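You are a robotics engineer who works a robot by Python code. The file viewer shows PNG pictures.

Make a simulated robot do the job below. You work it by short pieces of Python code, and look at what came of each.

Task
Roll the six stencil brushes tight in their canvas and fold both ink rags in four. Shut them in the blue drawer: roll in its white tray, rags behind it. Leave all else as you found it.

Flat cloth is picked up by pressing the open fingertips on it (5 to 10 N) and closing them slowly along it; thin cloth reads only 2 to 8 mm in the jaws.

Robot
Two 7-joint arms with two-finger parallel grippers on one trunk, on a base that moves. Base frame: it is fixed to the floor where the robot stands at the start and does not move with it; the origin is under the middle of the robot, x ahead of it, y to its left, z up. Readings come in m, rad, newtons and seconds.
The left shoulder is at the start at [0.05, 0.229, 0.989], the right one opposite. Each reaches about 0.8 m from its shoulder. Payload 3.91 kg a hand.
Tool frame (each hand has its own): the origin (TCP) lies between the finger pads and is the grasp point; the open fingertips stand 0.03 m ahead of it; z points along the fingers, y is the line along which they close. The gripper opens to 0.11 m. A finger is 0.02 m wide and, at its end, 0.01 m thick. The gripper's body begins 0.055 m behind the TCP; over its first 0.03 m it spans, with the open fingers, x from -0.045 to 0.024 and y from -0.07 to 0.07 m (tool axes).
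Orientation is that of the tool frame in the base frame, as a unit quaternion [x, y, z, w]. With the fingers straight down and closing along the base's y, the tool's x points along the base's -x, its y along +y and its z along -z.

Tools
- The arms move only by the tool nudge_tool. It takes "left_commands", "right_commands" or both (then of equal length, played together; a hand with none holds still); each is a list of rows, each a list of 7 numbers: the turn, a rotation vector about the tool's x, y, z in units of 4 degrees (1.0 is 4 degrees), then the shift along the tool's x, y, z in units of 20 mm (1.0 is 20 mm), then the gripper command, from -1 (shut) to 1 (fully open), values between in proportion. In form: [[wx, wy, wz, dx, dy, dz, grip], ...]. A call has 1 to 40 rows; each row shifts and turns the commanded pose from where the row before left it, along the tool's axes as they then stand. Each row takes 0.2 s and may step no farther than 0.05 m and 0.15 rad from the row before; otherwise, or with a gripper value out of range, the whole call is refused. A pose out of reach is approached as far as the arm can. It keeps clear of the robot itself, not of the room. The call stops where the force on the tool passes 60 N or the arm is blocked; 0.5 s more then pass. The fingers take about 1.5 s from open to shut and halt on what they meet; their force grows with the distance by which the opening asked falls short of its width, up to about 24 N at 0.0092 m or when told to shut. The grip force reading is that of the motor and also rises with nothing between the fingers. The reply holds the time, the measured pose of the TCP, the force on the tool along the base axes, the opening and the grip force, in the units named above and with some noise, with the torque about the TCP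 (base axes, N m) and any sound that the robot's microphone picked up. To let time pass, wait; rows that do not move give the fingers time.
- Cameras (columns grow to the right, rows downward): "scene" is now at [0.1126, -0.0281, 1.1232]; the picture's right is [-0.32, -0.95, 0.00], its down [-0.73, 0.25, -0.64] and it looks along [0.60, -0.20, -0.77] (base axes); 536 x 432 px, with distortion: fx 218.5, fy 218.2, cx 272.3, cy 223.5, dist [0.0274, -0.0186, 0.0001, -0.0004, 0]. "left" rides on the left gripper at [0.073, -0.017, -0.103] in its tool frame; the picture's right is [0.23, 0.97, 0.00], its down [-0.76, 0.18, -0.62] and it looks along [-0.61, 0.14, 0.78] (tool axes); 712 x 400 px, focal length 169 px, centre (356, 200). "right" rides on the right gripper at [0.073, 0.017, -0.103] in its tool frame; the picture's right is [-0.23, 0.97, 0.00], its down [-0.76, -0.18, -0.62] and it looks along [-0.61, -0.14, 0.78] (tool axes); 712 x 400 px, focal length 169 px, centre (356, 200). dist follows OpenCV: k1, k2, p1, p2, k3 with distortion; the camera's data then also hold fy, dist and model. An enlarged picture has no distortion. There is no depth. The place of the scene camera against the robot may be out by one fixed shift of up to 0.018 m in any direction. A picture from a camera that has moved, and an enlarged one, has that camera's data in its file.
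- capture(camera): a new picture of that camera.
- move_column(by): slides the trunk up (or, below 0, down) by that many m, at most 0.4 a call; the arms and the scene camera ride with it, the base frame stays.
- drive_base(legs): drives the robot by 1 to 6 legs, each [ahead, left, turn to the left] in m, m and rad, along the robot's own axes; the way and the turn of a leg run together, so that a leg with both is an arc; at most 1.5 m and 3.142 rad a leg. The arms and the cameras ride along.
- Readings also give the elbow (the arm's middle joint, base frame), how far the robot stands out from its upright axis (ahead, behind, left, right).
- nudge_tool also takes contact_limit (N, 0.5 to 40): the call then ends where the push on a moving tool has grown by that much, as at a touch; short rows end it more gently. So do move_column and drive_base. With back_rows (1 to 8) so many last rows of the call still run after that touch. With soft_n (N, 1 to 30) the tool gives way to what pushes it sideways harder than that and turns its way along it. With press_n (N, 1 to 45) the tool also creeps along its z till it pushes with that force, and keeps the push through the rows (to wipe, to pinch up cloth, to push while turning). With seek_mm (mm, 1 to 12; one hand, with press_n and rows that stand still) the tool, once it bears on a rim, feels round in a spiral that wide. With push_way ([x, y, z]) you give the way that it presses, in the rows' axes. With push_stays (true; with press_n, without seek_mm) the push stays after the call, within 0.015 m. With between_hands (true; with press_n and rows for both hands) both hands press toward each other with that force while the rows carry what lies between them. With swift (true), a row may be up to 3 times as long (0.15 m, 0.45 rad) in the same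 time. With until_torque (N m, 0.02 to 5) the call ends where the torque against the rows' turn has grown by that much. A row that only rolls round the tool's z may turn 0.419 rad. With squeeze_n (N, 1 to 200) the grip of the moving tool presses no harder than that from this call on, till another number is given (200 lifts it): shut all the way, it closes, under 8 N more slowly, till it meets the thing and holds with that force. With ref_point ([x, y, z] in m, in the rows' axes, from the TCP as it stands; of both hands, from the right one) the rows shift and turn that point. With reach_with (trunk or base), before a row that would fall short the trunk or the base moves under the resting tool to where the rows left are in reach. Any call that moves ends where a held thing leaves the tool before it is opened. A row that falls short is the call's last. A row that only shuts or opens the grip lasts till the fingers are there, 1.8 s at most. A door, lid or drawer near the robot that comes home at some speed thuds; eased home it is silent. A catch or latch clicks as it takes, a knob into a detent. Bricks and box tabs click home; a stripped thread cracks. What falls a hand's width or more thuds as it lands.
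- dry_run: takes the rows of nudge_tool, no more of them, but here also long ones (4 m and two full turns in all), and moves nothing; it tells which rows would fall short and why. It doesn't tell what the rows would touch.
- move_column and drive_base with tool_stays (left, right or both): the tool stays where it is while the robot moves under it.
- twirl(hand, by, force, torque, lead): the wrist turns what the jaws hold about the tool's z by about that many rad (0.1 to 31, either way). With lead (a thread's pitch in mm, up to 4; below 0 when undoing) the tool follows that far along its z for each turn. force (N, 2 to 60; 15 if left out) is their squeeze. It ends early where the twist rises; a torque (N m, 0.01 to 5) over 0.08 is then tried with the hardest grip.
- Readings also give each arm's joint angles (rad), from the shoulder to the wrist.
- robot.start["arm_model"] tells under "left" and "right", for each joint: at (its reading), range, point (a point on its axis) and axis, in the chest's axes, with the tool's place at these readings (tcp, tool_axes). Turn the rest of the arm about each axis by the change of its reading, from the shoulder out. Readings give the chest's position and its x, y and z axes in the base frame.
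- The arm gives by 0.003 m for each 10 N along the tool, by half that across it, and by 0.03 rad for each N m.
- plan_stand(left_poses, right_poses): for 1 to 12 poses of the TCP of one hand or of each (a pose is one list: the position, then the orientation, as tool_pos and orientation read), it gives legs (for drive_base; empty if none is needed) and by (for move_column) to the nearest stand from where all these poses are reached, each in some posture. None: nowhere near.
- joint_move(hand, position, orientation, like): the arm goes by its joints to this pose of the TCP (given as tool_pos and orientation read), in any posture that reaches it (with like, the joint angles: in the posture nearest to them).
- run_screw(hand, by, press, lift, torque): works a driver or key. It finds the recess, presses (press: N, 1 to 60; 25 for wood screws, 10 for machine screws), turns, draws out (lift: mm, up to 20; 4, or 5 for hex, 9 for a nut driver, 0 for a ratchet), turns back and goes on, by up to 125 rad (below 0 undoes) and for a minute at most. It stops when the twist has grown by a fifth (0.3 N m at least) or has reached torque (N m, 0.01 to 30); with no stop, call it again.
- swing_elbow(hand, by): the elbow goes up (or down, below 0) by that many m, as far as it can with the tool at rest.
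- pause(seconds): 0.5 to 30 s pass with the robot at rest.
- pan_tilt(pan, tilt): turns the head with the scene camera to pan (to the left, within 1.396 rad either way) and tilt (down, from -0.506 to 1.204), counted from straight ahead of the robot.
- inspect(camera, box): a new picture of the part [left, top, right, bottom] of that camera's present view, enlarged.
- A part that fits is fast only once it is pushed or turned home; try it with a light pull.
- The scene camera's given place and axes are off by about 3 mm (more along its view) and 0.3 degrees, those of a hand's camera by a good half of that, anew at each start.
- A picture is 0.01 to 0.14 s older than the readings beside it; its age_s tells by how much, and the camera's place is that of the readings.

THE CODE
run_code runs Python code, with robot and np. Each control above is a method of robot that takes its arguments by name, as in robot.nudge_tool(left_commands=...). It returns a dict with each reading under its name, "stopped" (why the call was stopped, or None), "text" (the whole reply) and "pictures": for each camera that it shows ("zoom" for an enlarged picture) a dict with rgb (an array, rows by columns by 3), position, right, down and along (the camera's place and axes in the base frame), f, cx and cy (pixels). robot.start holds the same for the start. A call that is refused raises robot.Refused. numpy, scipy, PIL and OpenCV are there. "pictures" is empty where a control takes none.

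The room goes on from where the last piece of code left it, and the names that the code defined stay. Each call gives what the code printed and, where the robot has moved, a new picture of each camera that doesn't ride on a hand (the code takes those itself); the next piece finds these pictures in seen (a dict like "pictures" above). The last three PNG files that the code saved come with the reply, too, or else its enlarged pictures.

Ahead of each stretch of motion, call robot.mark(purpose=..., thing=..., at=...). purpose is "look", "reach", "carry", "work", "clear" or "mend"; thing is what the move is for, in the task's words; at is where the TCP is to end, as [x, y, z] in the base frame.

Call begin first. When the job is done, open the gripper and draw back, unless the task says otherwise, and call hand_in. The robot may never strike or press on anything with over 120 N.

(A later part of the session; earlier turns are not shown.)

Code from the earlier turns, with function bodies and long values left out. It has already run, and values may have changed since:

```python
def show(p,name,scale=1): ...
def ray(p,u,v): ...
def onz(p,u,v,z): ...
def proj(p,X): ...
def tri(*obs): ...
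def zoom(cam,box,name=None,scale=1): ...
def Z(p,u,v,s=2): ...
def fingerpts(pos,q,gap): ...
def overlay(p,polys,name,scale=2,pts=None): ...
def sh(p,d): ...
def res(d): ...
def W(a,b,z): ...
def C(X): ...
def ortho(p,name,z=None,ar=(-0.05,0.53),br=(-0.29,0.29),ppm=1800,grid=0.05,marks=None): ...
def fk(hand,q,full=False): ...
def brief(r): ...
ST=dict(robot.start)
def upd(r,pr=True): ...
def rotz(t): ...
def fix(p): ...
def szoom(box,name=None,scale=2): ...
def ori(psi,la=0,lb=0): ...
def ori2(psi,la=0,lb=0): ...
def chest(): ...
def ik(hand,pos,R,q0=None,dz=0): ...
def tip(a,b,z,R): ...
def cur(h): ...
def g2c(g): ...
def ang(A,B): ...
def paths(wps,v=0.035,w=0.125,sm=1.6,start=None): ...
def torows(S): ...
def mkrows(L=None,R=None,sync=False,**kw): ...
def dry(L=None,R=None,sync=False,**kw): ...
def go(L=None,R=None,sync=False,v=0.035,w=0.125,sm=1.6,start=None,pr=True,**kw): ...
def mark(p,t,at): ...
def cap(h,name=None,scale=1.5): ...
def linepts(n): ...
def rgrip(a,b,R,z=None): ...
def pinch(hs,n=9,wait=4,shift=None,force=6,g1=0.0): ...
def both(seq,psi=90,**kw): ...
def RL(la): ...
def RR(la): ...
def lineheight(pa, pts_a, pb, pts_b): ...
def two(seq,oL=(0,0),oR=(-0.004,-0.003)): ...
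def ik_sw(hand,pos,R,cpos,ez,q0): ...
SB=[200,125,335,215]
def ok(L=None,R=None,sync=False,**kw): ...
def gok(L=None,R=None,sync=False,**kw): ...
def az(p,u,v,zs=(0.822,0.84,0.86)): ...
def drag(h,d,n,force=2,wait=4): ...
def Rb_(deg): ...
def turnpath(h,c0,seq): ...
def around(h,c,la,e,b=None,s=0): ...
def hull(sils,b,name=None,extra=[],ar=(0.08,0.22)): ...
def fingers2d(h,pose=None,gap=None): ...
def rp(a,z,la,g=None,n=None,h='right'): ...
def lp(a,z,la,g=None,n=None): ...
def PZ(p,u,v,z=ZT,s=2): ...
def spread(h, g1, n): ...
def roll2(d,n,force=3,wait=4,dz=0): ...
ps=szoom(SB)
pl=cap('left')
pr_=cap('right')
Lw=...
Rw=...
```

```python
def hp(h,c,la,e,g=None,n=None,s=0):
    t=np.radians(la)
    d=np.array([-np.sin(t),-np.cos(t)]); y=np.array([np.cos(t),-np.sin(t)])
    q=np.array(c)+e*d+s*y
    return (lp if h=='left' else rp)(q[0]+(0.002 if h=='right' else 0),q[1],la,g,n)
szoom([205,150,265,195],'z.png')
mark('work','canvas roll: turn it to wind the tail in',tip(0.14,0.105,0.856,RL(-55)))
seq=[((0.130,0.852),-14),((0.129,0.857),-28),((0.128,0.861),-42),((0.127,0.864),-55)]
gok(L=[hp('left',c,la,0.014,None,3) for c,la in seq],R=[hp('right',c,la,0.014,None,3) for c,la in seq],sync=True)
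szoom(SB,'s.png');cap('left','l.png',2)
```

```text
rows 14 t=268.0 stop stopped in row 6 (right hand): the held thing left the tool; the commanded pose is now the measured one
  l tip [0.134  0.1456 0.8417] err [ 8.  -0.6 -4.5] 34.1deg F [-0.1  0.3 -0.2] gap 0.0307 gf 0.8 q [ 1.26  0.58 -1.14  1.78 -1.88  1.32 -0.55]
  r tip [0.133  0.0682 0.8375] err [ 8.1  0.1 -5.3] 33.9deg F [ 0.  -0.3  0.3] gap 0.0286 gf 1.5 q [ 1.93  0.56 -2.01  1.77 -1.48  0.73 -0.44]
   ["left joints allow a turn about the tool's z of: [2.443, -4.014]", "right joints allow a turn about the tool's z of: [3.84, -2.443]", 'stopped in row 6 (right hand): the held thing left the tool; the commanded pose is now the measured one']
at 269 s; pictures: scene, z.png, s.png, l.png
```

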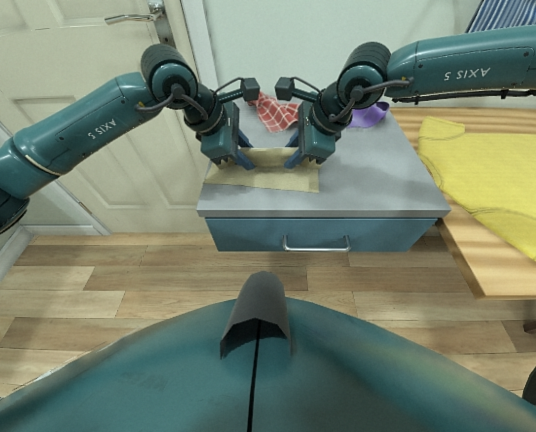

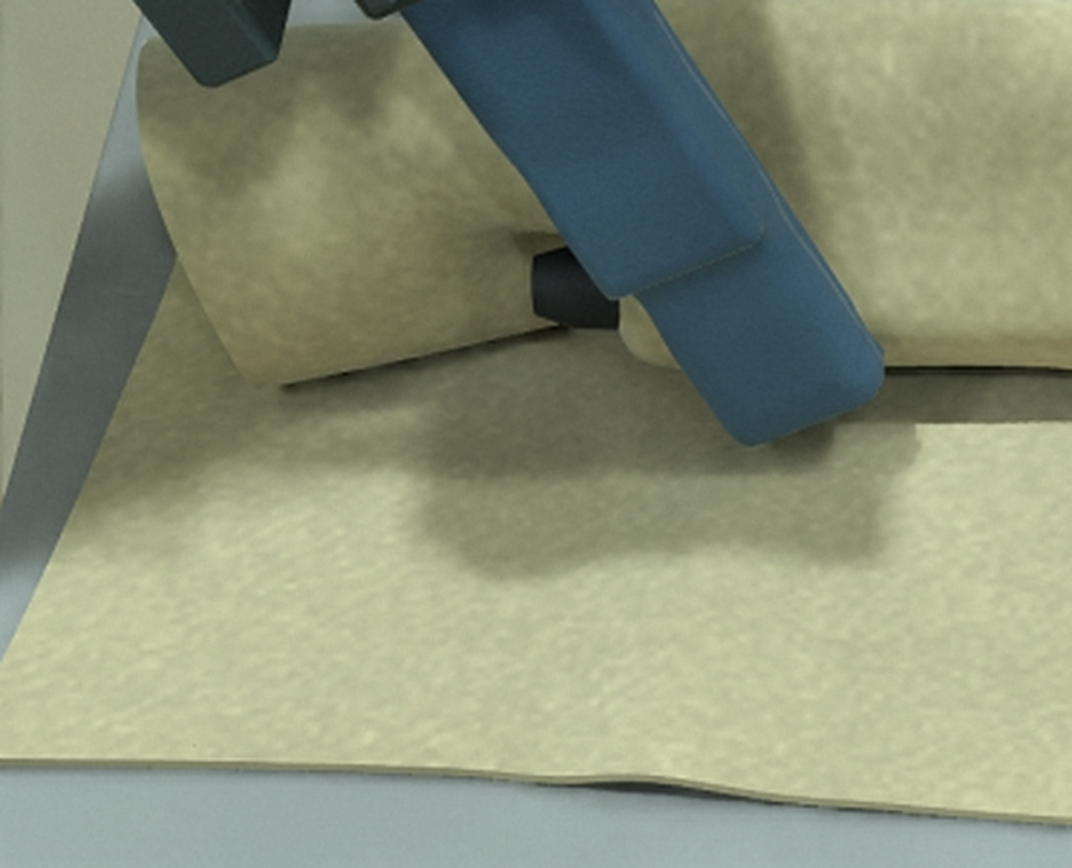

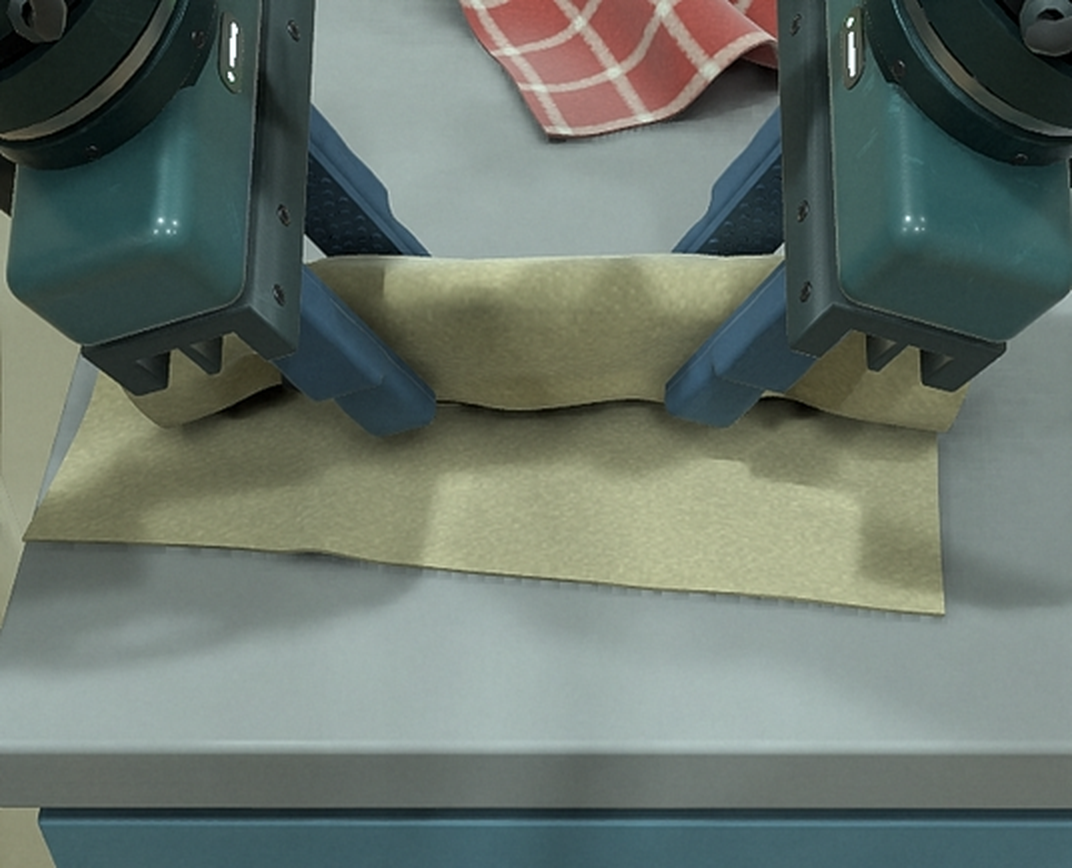

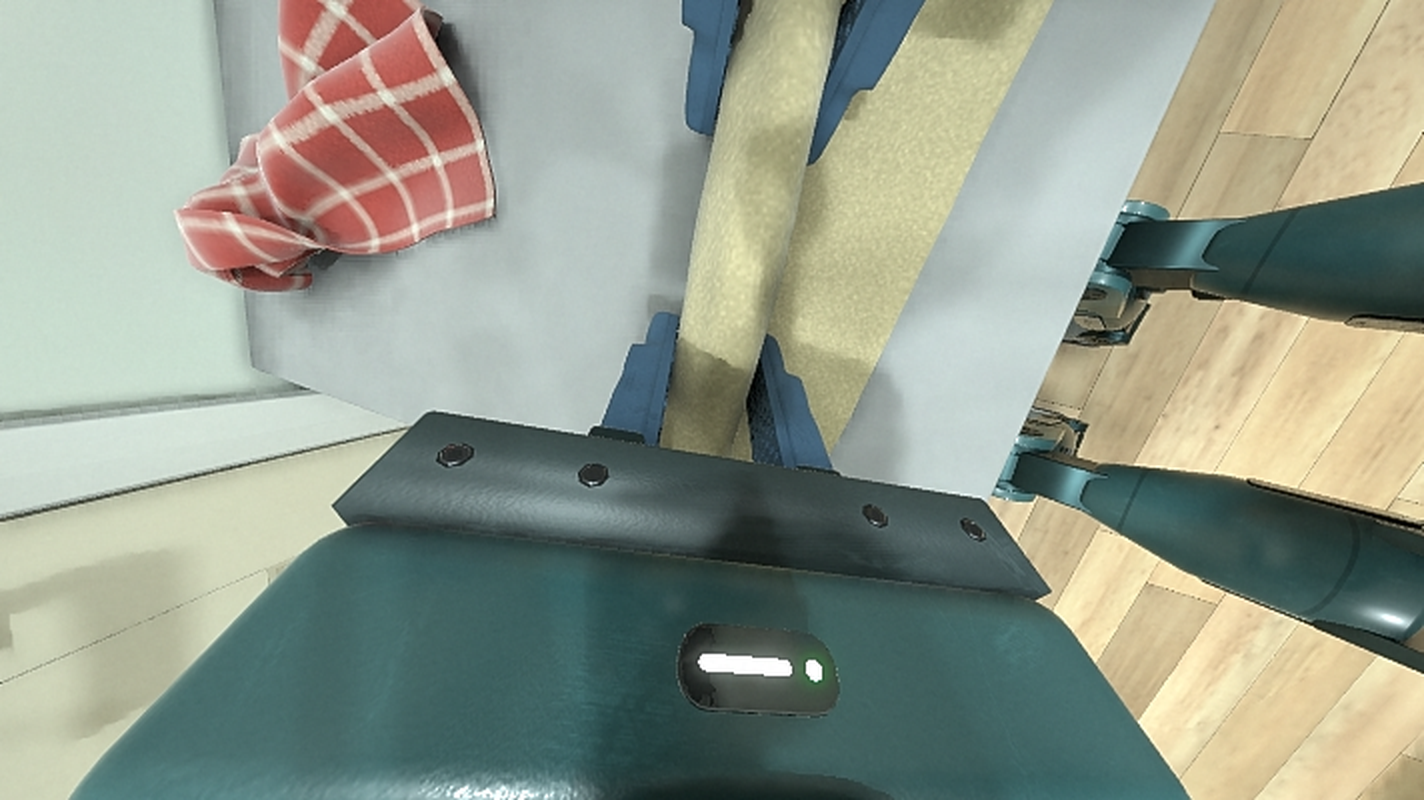

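```python
import os,glob
fs=sorted(glob.glob('*.png'),key=os.path.getmtime)
print(os.getcwd(),len(fs));print(fs)
szoom([222,150,302,190],'z.png')
zoom('right',[250,0,420,200],'r.png',1.5)
zoom('left',[320,0,480,240],'l.png',1.5)
```

```text
/workdir/runs/start0 8
['c.png', 'b.png', 'a.png', 'l0.png', 'r.png', 'z.png', 's.png', 'l.png']
at 272 s; pictures: z.png, r.png, l.png
```

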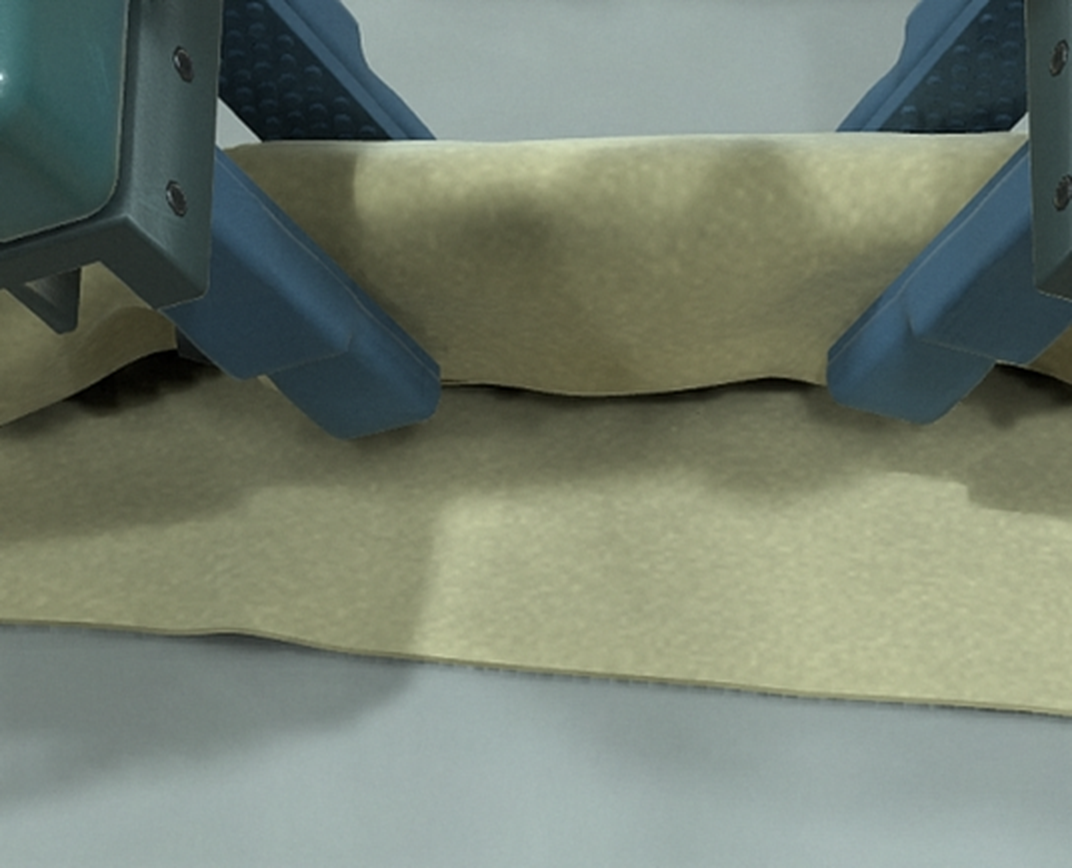

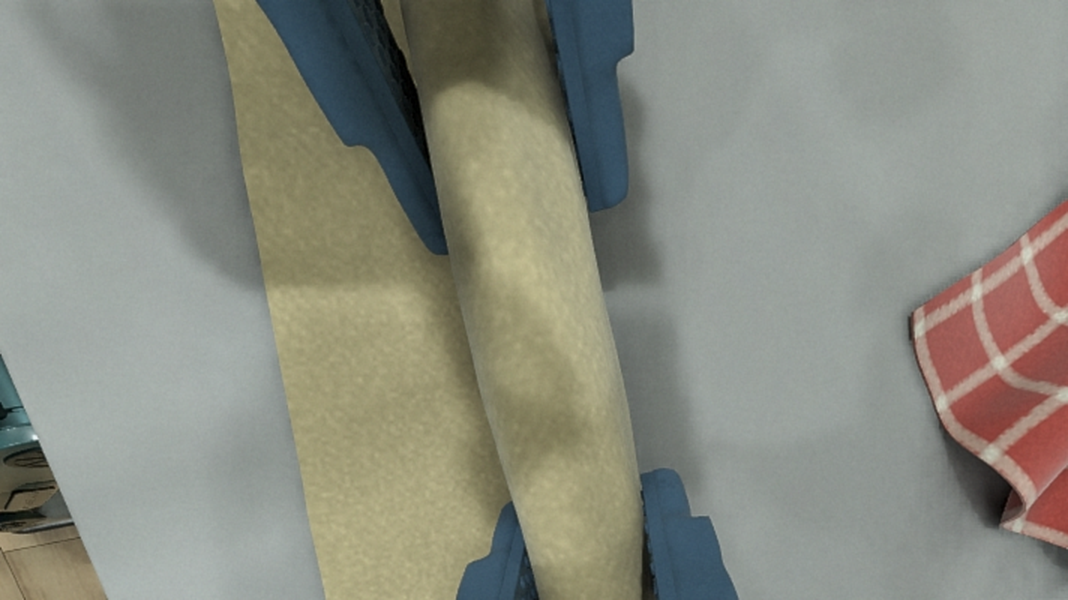

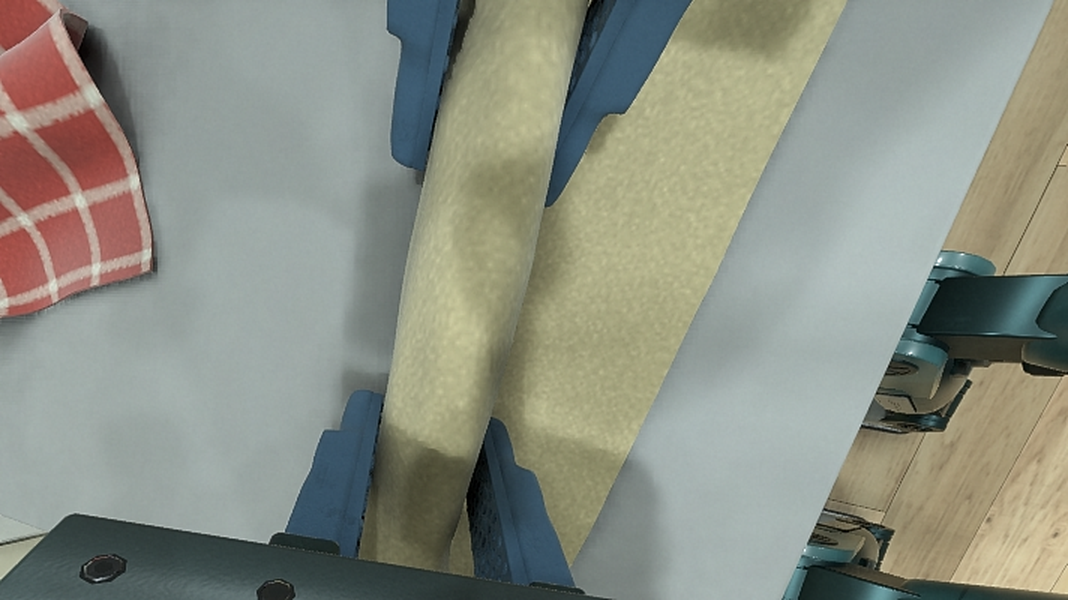

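```python
def fp(h,F,la,g,n=None):
    t=np.radians(la); y=np.array([np.cos(t),-np.sin(t)])
    q=np.array(F)-y*g/2
    return (lp if h=='left' else rp)(q[0]+(0.002 if h=='right' else 0),q[1],la,g,n)
mark('work','canvas roll: tip it over onto the tail',tip(0.09,0.105,0.847,RL(-25)))
seq=[((0.143,0.850),-27,0.029,2),((0.135,0.855),-34,0.030,3),((0.125,0.8575),-33,0.037,3),((0.112,0.857),-26,0.048,4)]
gok(L=[fp('left',*s) for s in seq],R=[fp('right',*s) for s in seq],sync=True)
szoom(SB,'s.png');cap('left','l.png',2);cap('right','r.png',2)
```

```text
rows 14 t=275.0 stop None
  l tip [0.091  0.1461 0.846 ] err [ 0.6  0.1 -0.5] 0.1deg F [ 0.1 -0.2  0.1] gap 0.0477 gf 0.2 q [ 1.23  0.67 -1.14  2.02 -1.99  1.31 -0.41]
  r tip [0.0896 0.0679 0.8433] err [ 0.3 -0.1  0.4] 0.2deg F [-0.3 -0.   0.1] gap 0.0479 gf 0.1 q [ 2.01  0.61 -2.06  2.02 -1.74  0.7  -0.14]
   ["left joints allow a turn about the tool's z of: [2.618, -4.014]", "right joints allow a turn about the tool's z of: [3.142, -2.967]"]
at 275 s; pictures: scene, s.png, l.png, r.png
```

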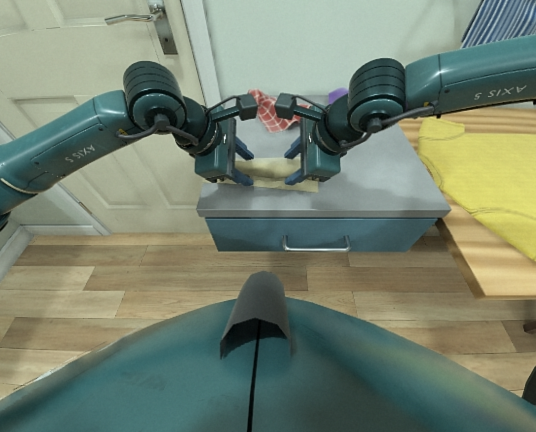

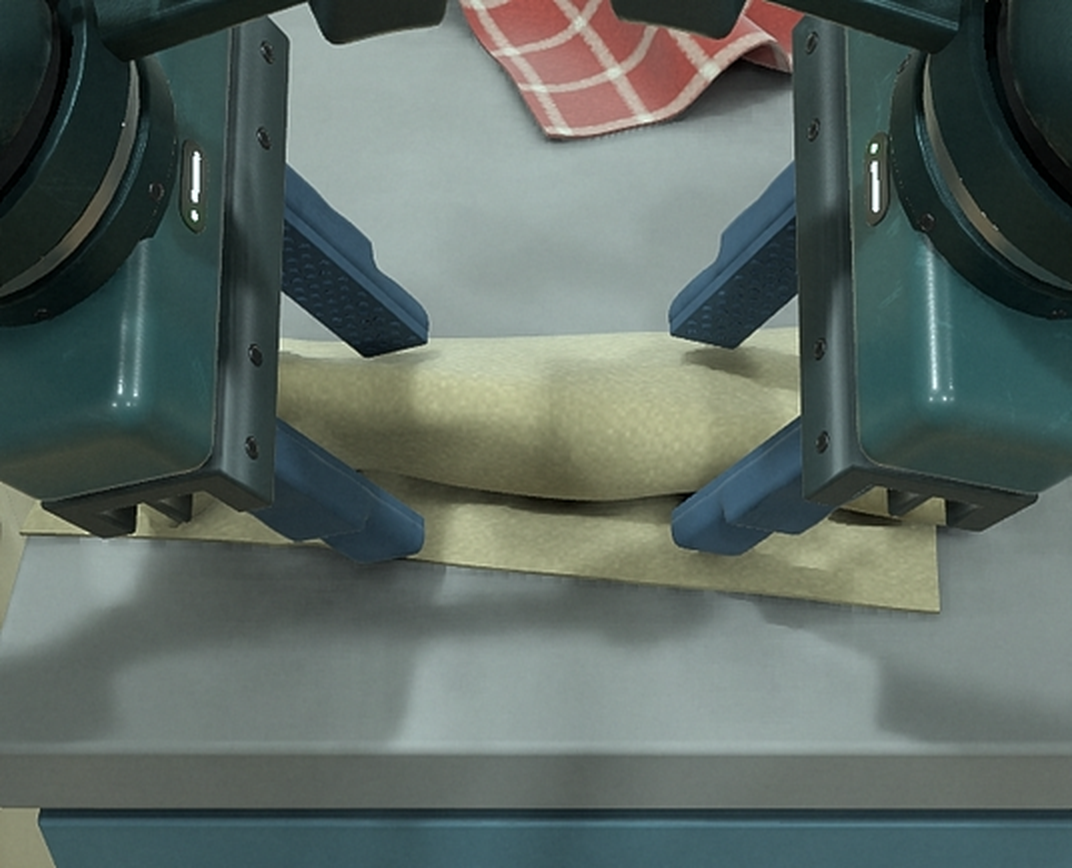

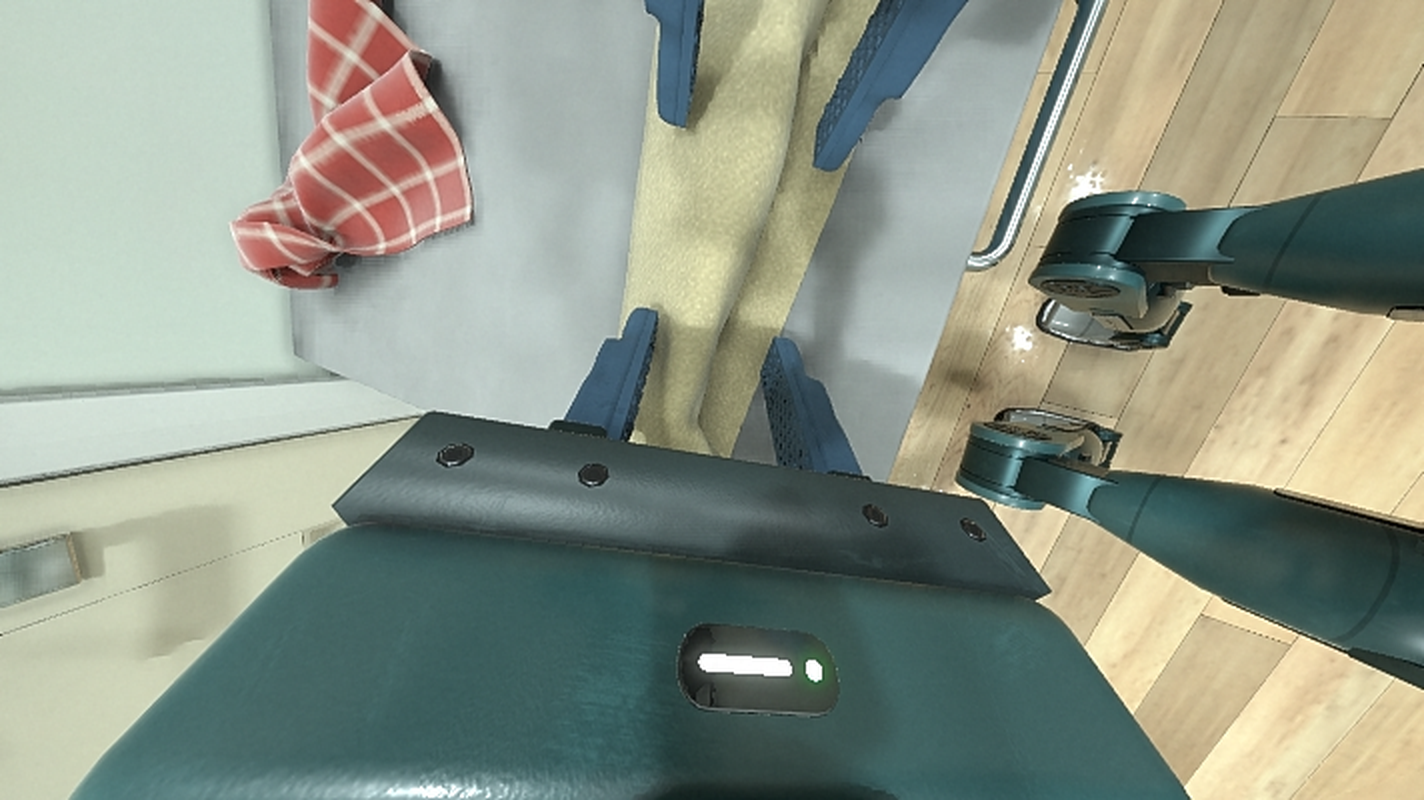

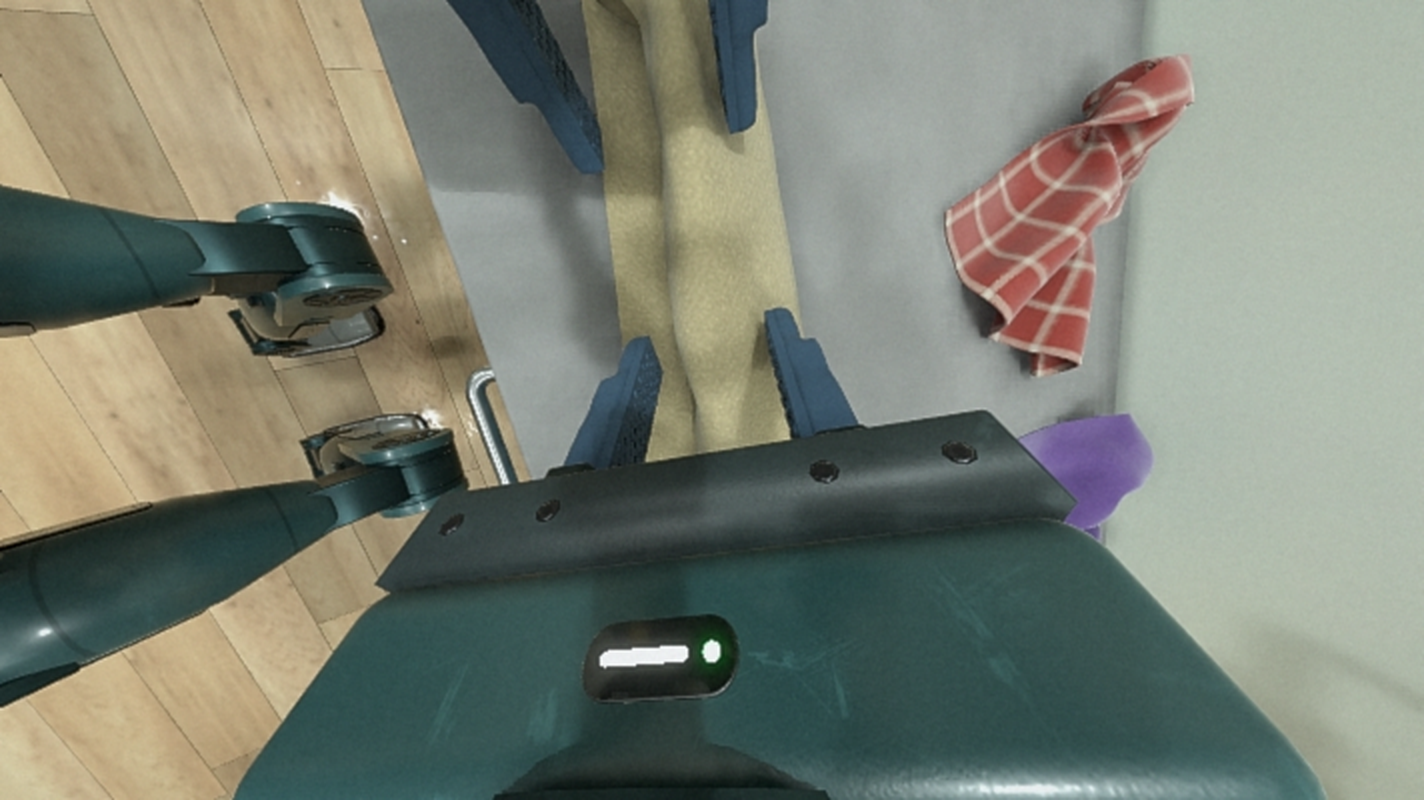

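```python
ps=szoom(SB);pl=cap('left');pr_=cap('right')
for nm,p,uv in [('s',ps,(550,336)),('l rear',pl,(628,270)),('l rear',pl,(646,100)),('r rear',pr_,(796,280)),('r rear',pr_,(764,100)),('l front',pl,(730,310)),('l front',pl,(790,150)),('r front',pr_,(672,300))]:
    print(nm,[PZ(p,*uv,z).round(3).tolist() for z in (0.835,0.845,0.855)])
mark('reach','canvas roll: take it in both hands',tip(0.113,0.105,0.831,RL(0)))
A0=0.114
Lw=[lp(0.092,0.860,-20,0.056,2),lp(0.104,0.862,-8,0.072,3),lp(A0,0.850,0,0.078,2),lp(A0,0.833,0,0.078,3)]
Rw=[rp(0.094,0.860,-20,0.056,2),rp(0.106,0.862,-8,0.072,3),rp(A0+0.002,0.850,0,0.078,2),rp(A0+0.002,0.8325,0,0.078,3)]
gok(L=Lw,R=Rw,sync=True)
szoom(SB,'s.png');cap('left','l.png',2);cap('right','r.png',2)
```

```text
s [[0.145, 0.104, 0.835], [0.131, 0.104, 0.845], [0.118, 0.104, 0.855]]
l rear [[0.147, 0.12, 0.835], [0.14, 0.121, 0.845], [0.133, 0.122, 0.855]]
l rear [[0.15, 0.044, 0.835], [0.143, 0.05, 0.845], [0.136, 0.056, 0.855]]
r rear [[0.143, 0.09, 0.835], [0.136, 0.089, 0.845], [0.129, 0.088, 0.855]]
r rear [[0.14, 0.168, 0.835], [0.134, 0.163, 0.845], [0.127, 0.157, 0.855]]
l front [[0.089, 0.129, 0.835], [0.086, 0.13, 0.845], [0.083, 0.13, 0.855]]
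l front [[0.078, 0.062, 0.835], [0.076, 0.067, 0.845], [0.073, 0.072, 0.855]]
r front [[0.078, 0.091, 0.835], [0.076, 0.091, 0.845], [0.073, 0.09, 0.855]]
rows 12 t=278.3 stop None
  l tip [0.1131 0.1457 0.8334] err [-0.9 -0.3  0.4] 0.4deg F [-0.2 -0.3  0.4] gap 0.0777 gf 0.1 q [ 1.29  0.5  -1.11  1.55 -1.59  1.52 -0.6 ]
  r tip [0.1129 0.0687 0.8283] err [-0.   0.7 -0.7] 0.2deg F [-0.6 -0.1  0.3] gap 0.0779 gf 0.0 q [ 1.83  0.49 -1.91  1.53 -1.05  1.02 -0.7 ]
   ["left joints allow a turn about the tool's z of: [2.269, -3.491]", "right joints allow a turn about the tool's z of: [4.189, -2.269]"]
at 280 s; pictures: scene, s.png, l.png, r.png
```

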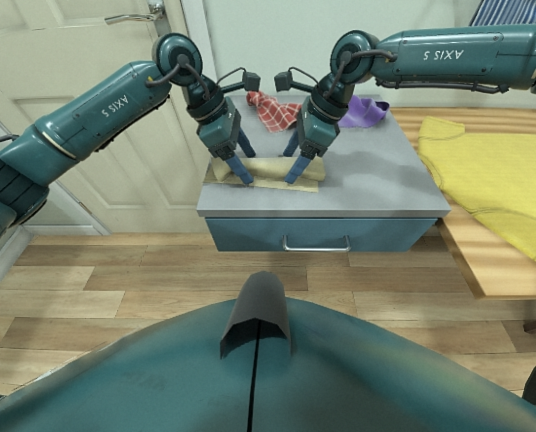

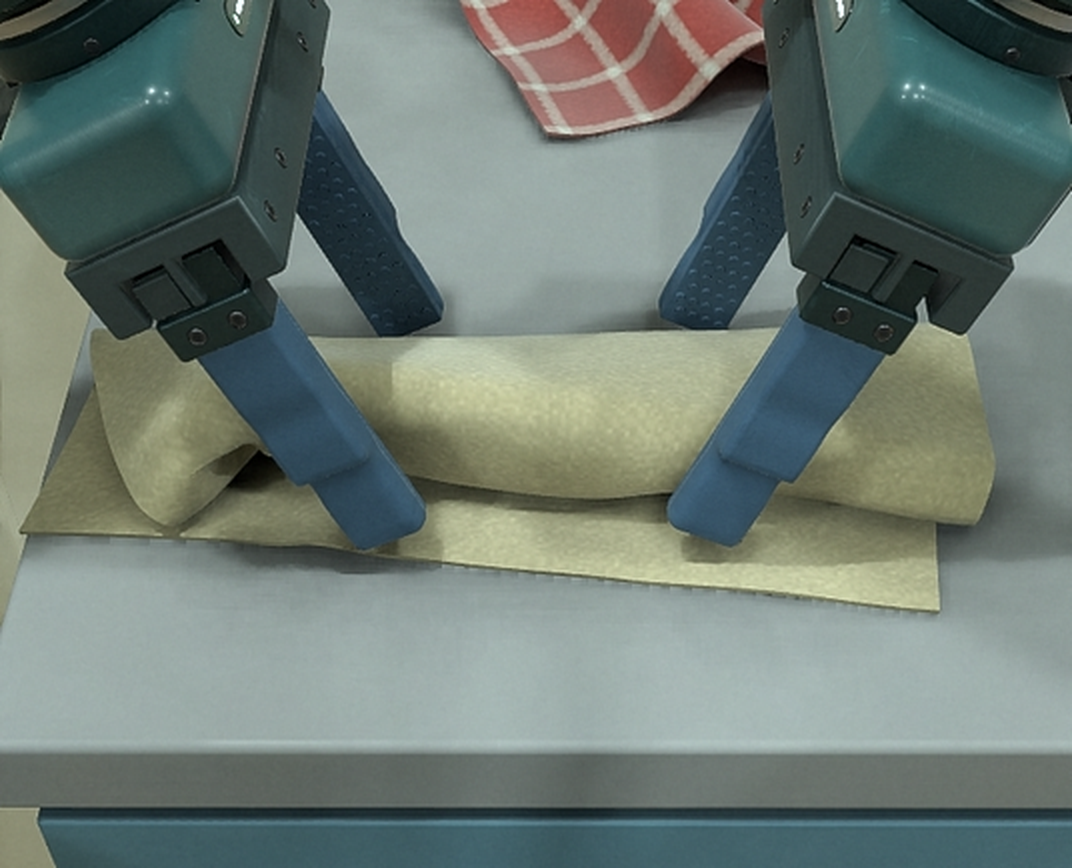

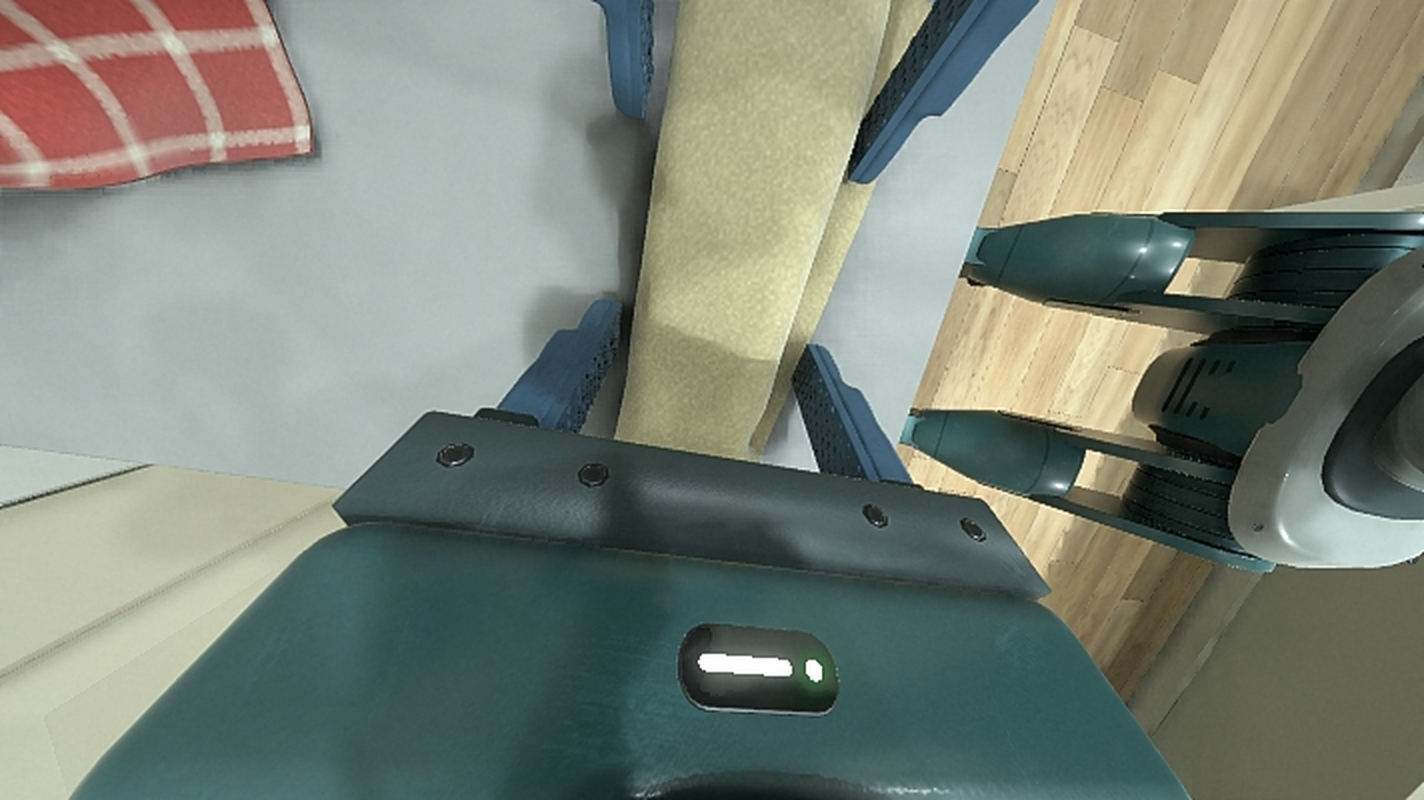

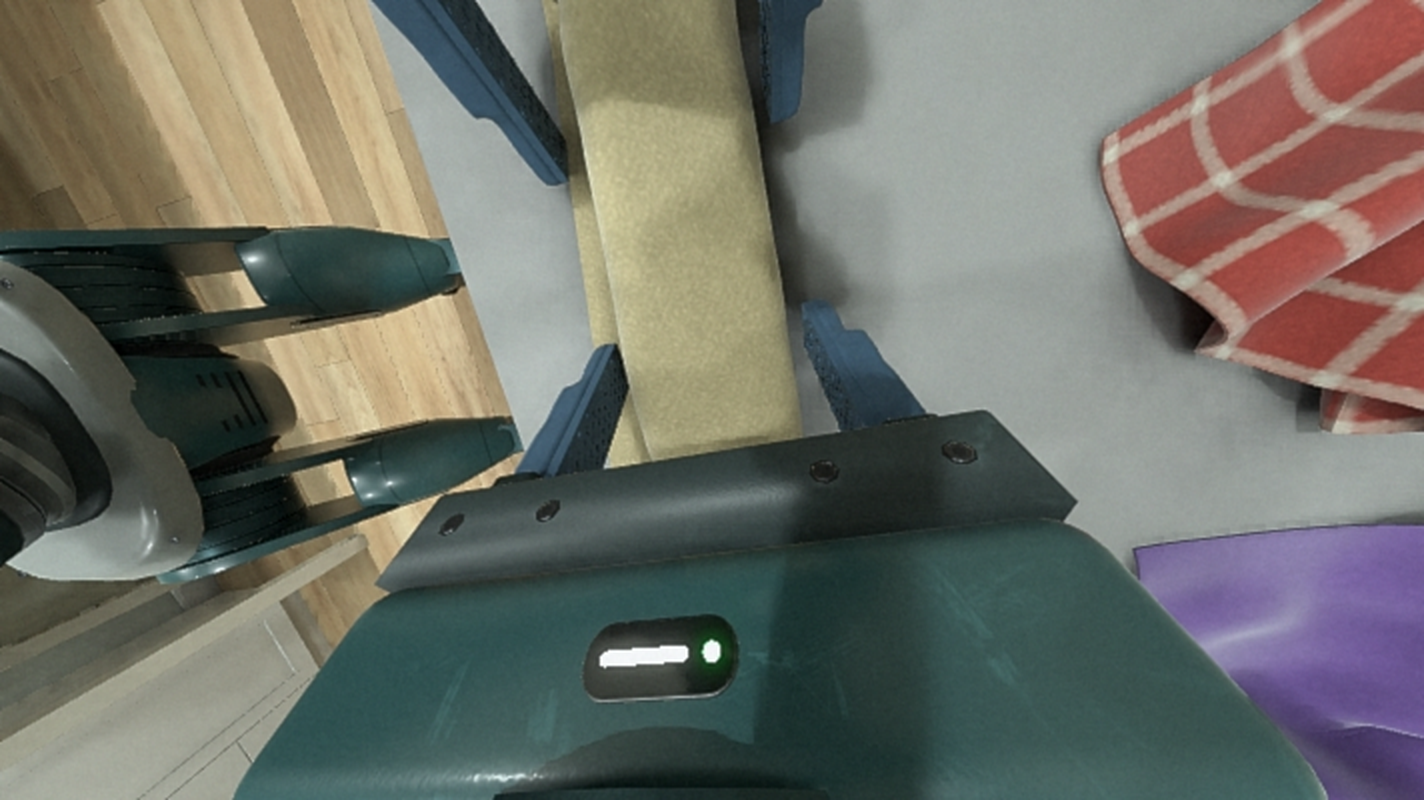

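```python
def topple(c):
    seq=[((c+0.012,0.8425),-16,0.031,3),((c+0.004,0.8505),-30,0.031,3),((c-0.007,0.855),-31,0.037,3),((c-0.019,0.856),-25,0.048,4)]
    return gok(L=[fp('left',*s) for s in seq],R=[fp('right',*s) for s in seq],sync=True)
mark('work','canvas roll: squeeze it and tip it over the tail',tip(0.122,0.105,0.831,RL(0)))
gok(L=[lp(0.122,0.831,0,0.031,8)],R=[rp(0.124,0.8305,0,0.031,8)],sync=True)
szoom(SB,'z.png')
topple(0.122)
szoom(SB,'s.png');cap('left','l.png',2)
```

```text
rows 10 t=283.7 stop None
  l tip [0.1225 0.1462 0.8311] err [0.5 0.2 0.1] 0.3deg F [-0.4 -0.2  1.2] gap 0.0315 gf 1.0 q [ 1.29  0.48 -1.11  1.5  -1.59  1.52 -0.62]
  r tip [0.1211 0.068  0.8277] err [-0.2 -0.1  0.7] 0.6deg F [-0.5 -0.   1.3] gap 0.0315 gf 1.4 q [ 1.82  0.48 -1.9   1.51 -1.05  1.02 -0.71]
   ["left joints allow a turn about the tool's z of: [2.269, -3.491]", "right joints allow a turn about the tool's z of: [4.189, -2.269]"]
rows 15 t=287.2 stop None
  l tip [0.0814 0.1466 0.846 ] err [0.1 0.5 0.2] 0.3deg F [-0.3 -0.3  0.1] gap 0.0477 gf 0.0 q [ 1.23  0.68 -1.14  2.05 -1.98  1.33 -0.39]
  r tip [0.0803 0.0679 0.8418] err [ 0.1 -0.2 -0.6] 0.2deg F [-0.6 -0.2  0. ] gap 0.0473 gf 0.1 q [ 2.06  0.59 -2.12  2.04 -1.72  0.66 -0.13]
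   ["left joints allow a turn about the tool's z of: [2.618, -3.84]", "right joints allow a turn about the tool's z of: [3.142, -2.793]"]
at 287 s; pictures: scene, z.png, s.png, l.png
```

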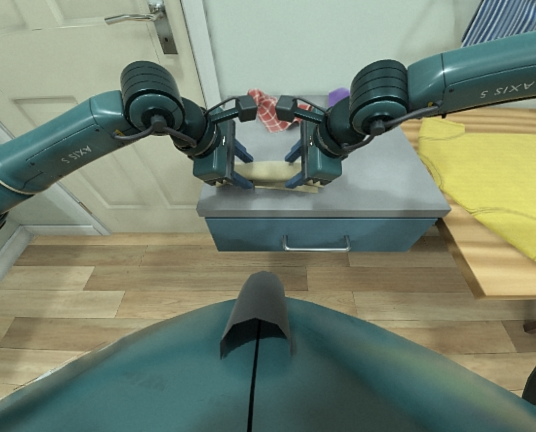

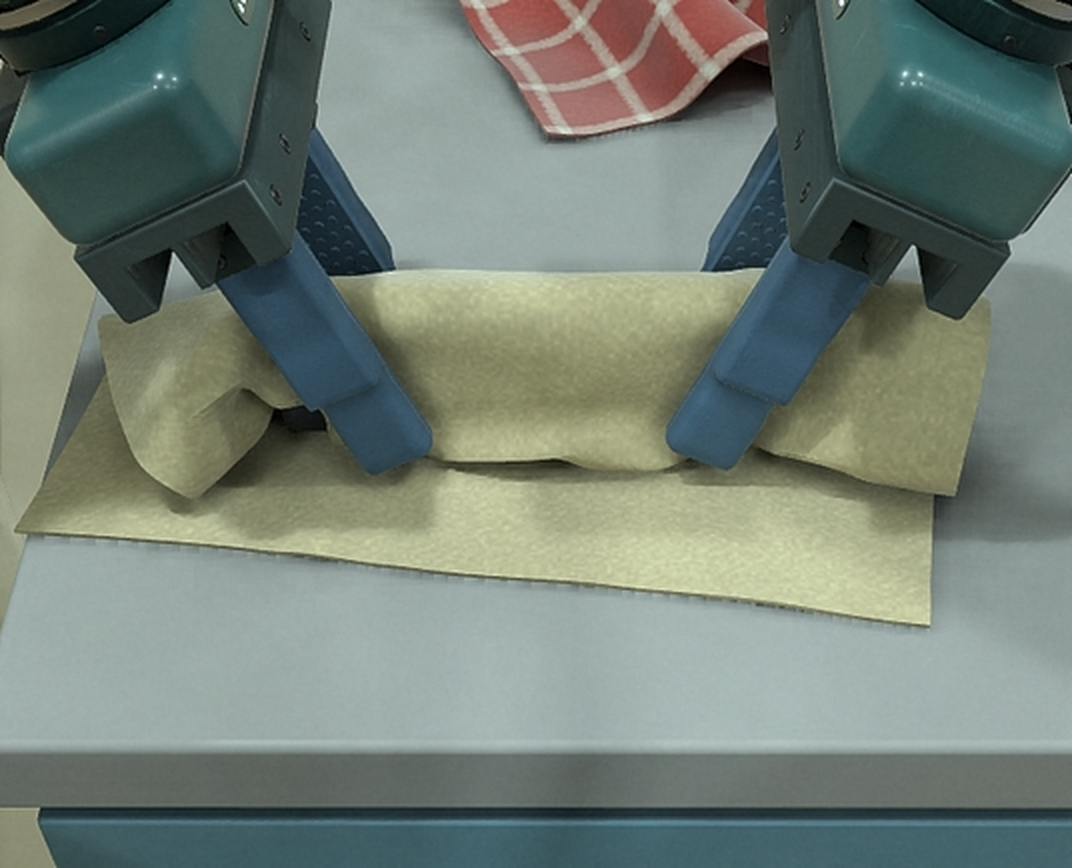

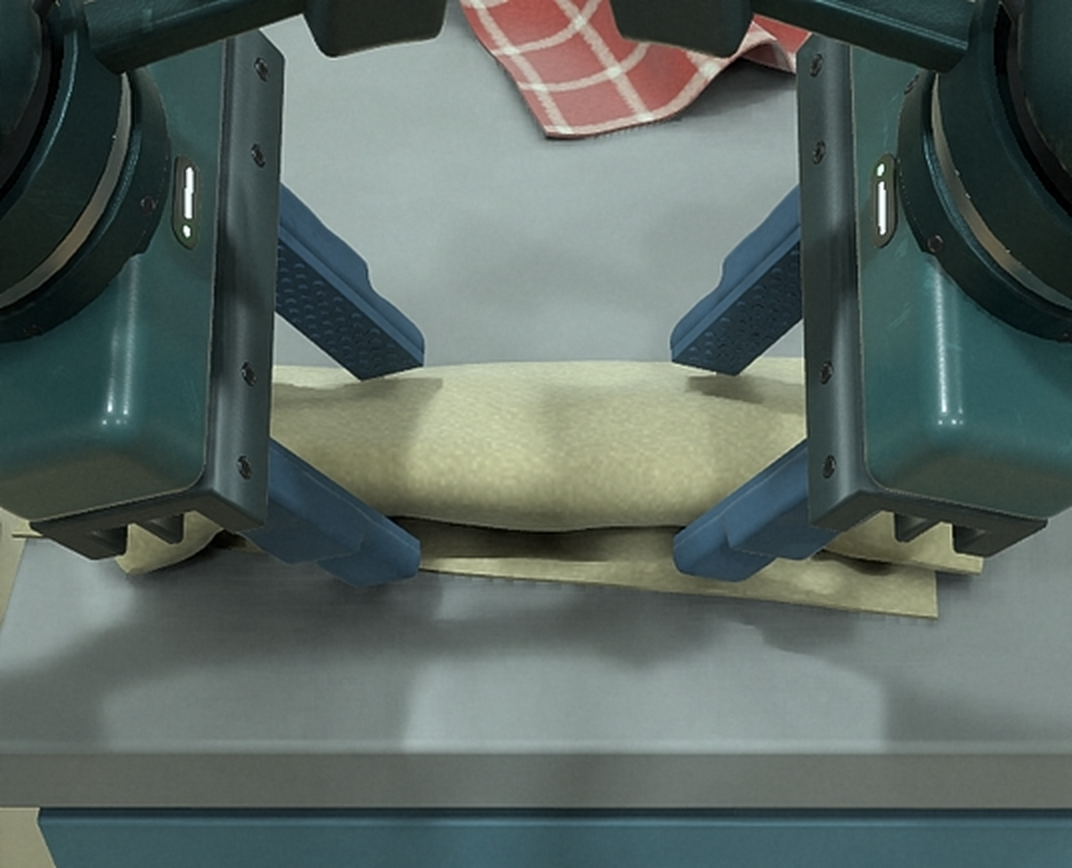

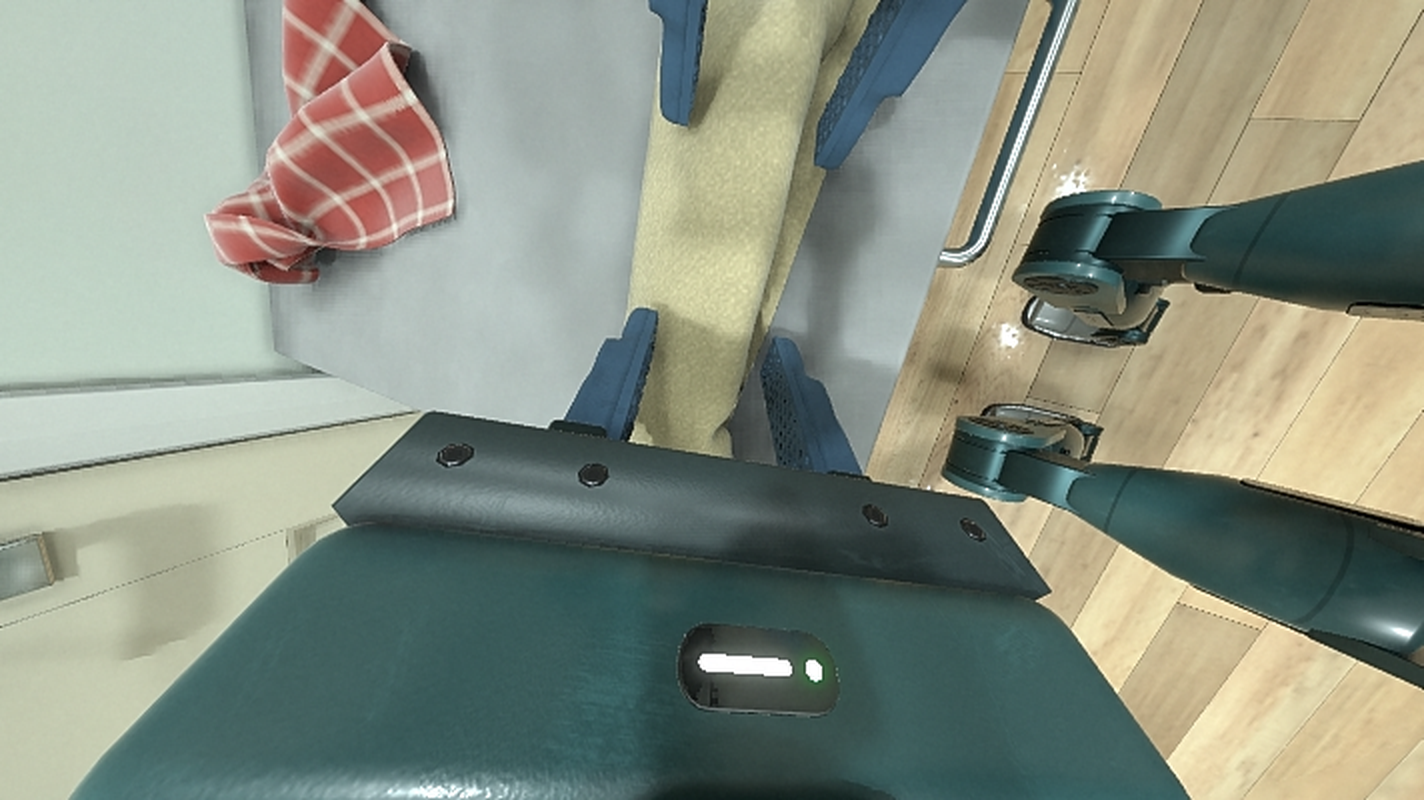

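```python
am=robot.start['arm_model']
print([np.round(j['range'],2).tolist() for j in am['left']['joints']] if 'joints' in am['left'] else am['left'])
BL=0.165;BRr=0.055
for a,z,la in [(-0.02,0.81,-35),(-0.02,0.81,-45),(-0.02,0.81,-55),(0.0,0.84,-45),(0.11,0.87,20),(0.13,0.86,30),(0.13,0.85,40)]:
    o=[ik(h,*f(a,z,la)[:2]) for h,f in [('left',lp),('right',rp)]]
    print(a,z,la,[(x[0].round(2).tolist(),round(float(x[1]),4)) for x in o])
BL=0.146;BRr=0.068
print(ST['stands out'])
ps=szoom(SB)
for nm,uv in [('tail mid',(550,580)),('tail R',(937,617)),('tail 430',(430,571)),('tail 740',(740,598)),('tail L',(12,535))]:
    print(nm,PZ(ps,*uv,0.824).round(3))
```

```text
{'at': [1.55614, 0.15795, -1.33413, 1.33727, -1.63834, 1.78861, -1.971], 'range': [[-1.15192, 2.96706], [-0.40143, 2.56563], [-2.56563, 2.56563], [0.03491, 2.51327], [-2.86234, 2.86234], [-2.00713, 2.00713], [-3.00197, 3.00197]], 'point': [[0.05, 0.1646, 0.0], [0.05, 0.229, 0.0], [0.1418, 0.2436, -0.0013], [0.3592, 0.2585, 0.0002], [0.4143, 0.1799, 0.0202], [0.4919, -0.0032, 0.0656], [0.4919, -0.0036, 0.0106]], 'axis': [[0.0, -1.0, 0.0], [0.0147, 0.0, 0.9999], [-0.9875, -0.1572, 0.0145], [0.0226, -0.2316, -0.9725], [-0.3805, 0.8976, -0.2226], [0.9209, 0.3899, -0.0021], [-0.0006, 0.007, 1.0]], 'slides': [False, False, False, False, False, False, False], 'tcp': [0.492, -0.0046, -0.1244], 'tool_axes': [[-1.0, -0.0003, -0.0006], [-0.0003, 1.0, -0.007], [0.0006, -0.007, -1.0]]}
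-0.02 0.81 -35 [([1.94, 0.78, -2.13, 2.49, -2.39, 0.87, 0.33], 0.0031), ([2.16, 0.52, -2.35, 2.49, -2.56, 0.78, 0.74], 0.0016)]
-0.02 0.81 -45 [([2.09, 0.66, -2.34, 2.49, -2.61, 0.79, 0.54], 0.0124), ([2.32, 0.25, -2.54, 2.49, -2.84, 0.77, 1.15], 0.0111)]
-0.02 0.81 -55 [([1.67, 0.89, -2.07, 2.49, -2.84, 0.85, 0.24], 0.023), ([2.13, 0.22, -2.46, 2.49, -2.84, 1.11, 1.03], 0.0231)]
0.0 0.84 -45 [([2.14, 0.7, -2.28, 2.49, -2.52, 0.81, 0.47], 0.0066), ([2.43, 0.28, -2.55, 2.49, -2.82, 0.71, 1.15], 0.0052)]
0.11 0.87 20 [([1.34, 0.36, -0.99, 1.19, -1.4, 1.85, -0.62], 0.0), ([1.72, 0.41, -1.72, 1.2, -0.86, 1.47, -0.75], 0.0)]
0.13 0.86 30 [([1.37, 0.2, -0.95, 0.8, -1.44, 1.99, -0.75], 0.0), ([1.62, 0.24, -1.64, 0.82, -0.84, 1.71, -0.83], 0.0)]
0.13 0.85 40 [([1.54, 0.08, -1.54, 0.41, -0.91, 1.99, -0.93], 0.0), ([1.54, 0.07, -1.56, 0.44, -0.88, 1.95, -0.9], 0.0)]
[0.51, 0.3, 0.48, 0.46]
tail mid [0.057 0.104 0.824]
tail R [0.043 0.004 0.824]
tail 430 [0.06  0.135 0.824]
tail 740 [0.05  0.054 0.824]
tail L [0.073 0.248 0.824]
at 287 s; pictures: 405_zoom.png
```

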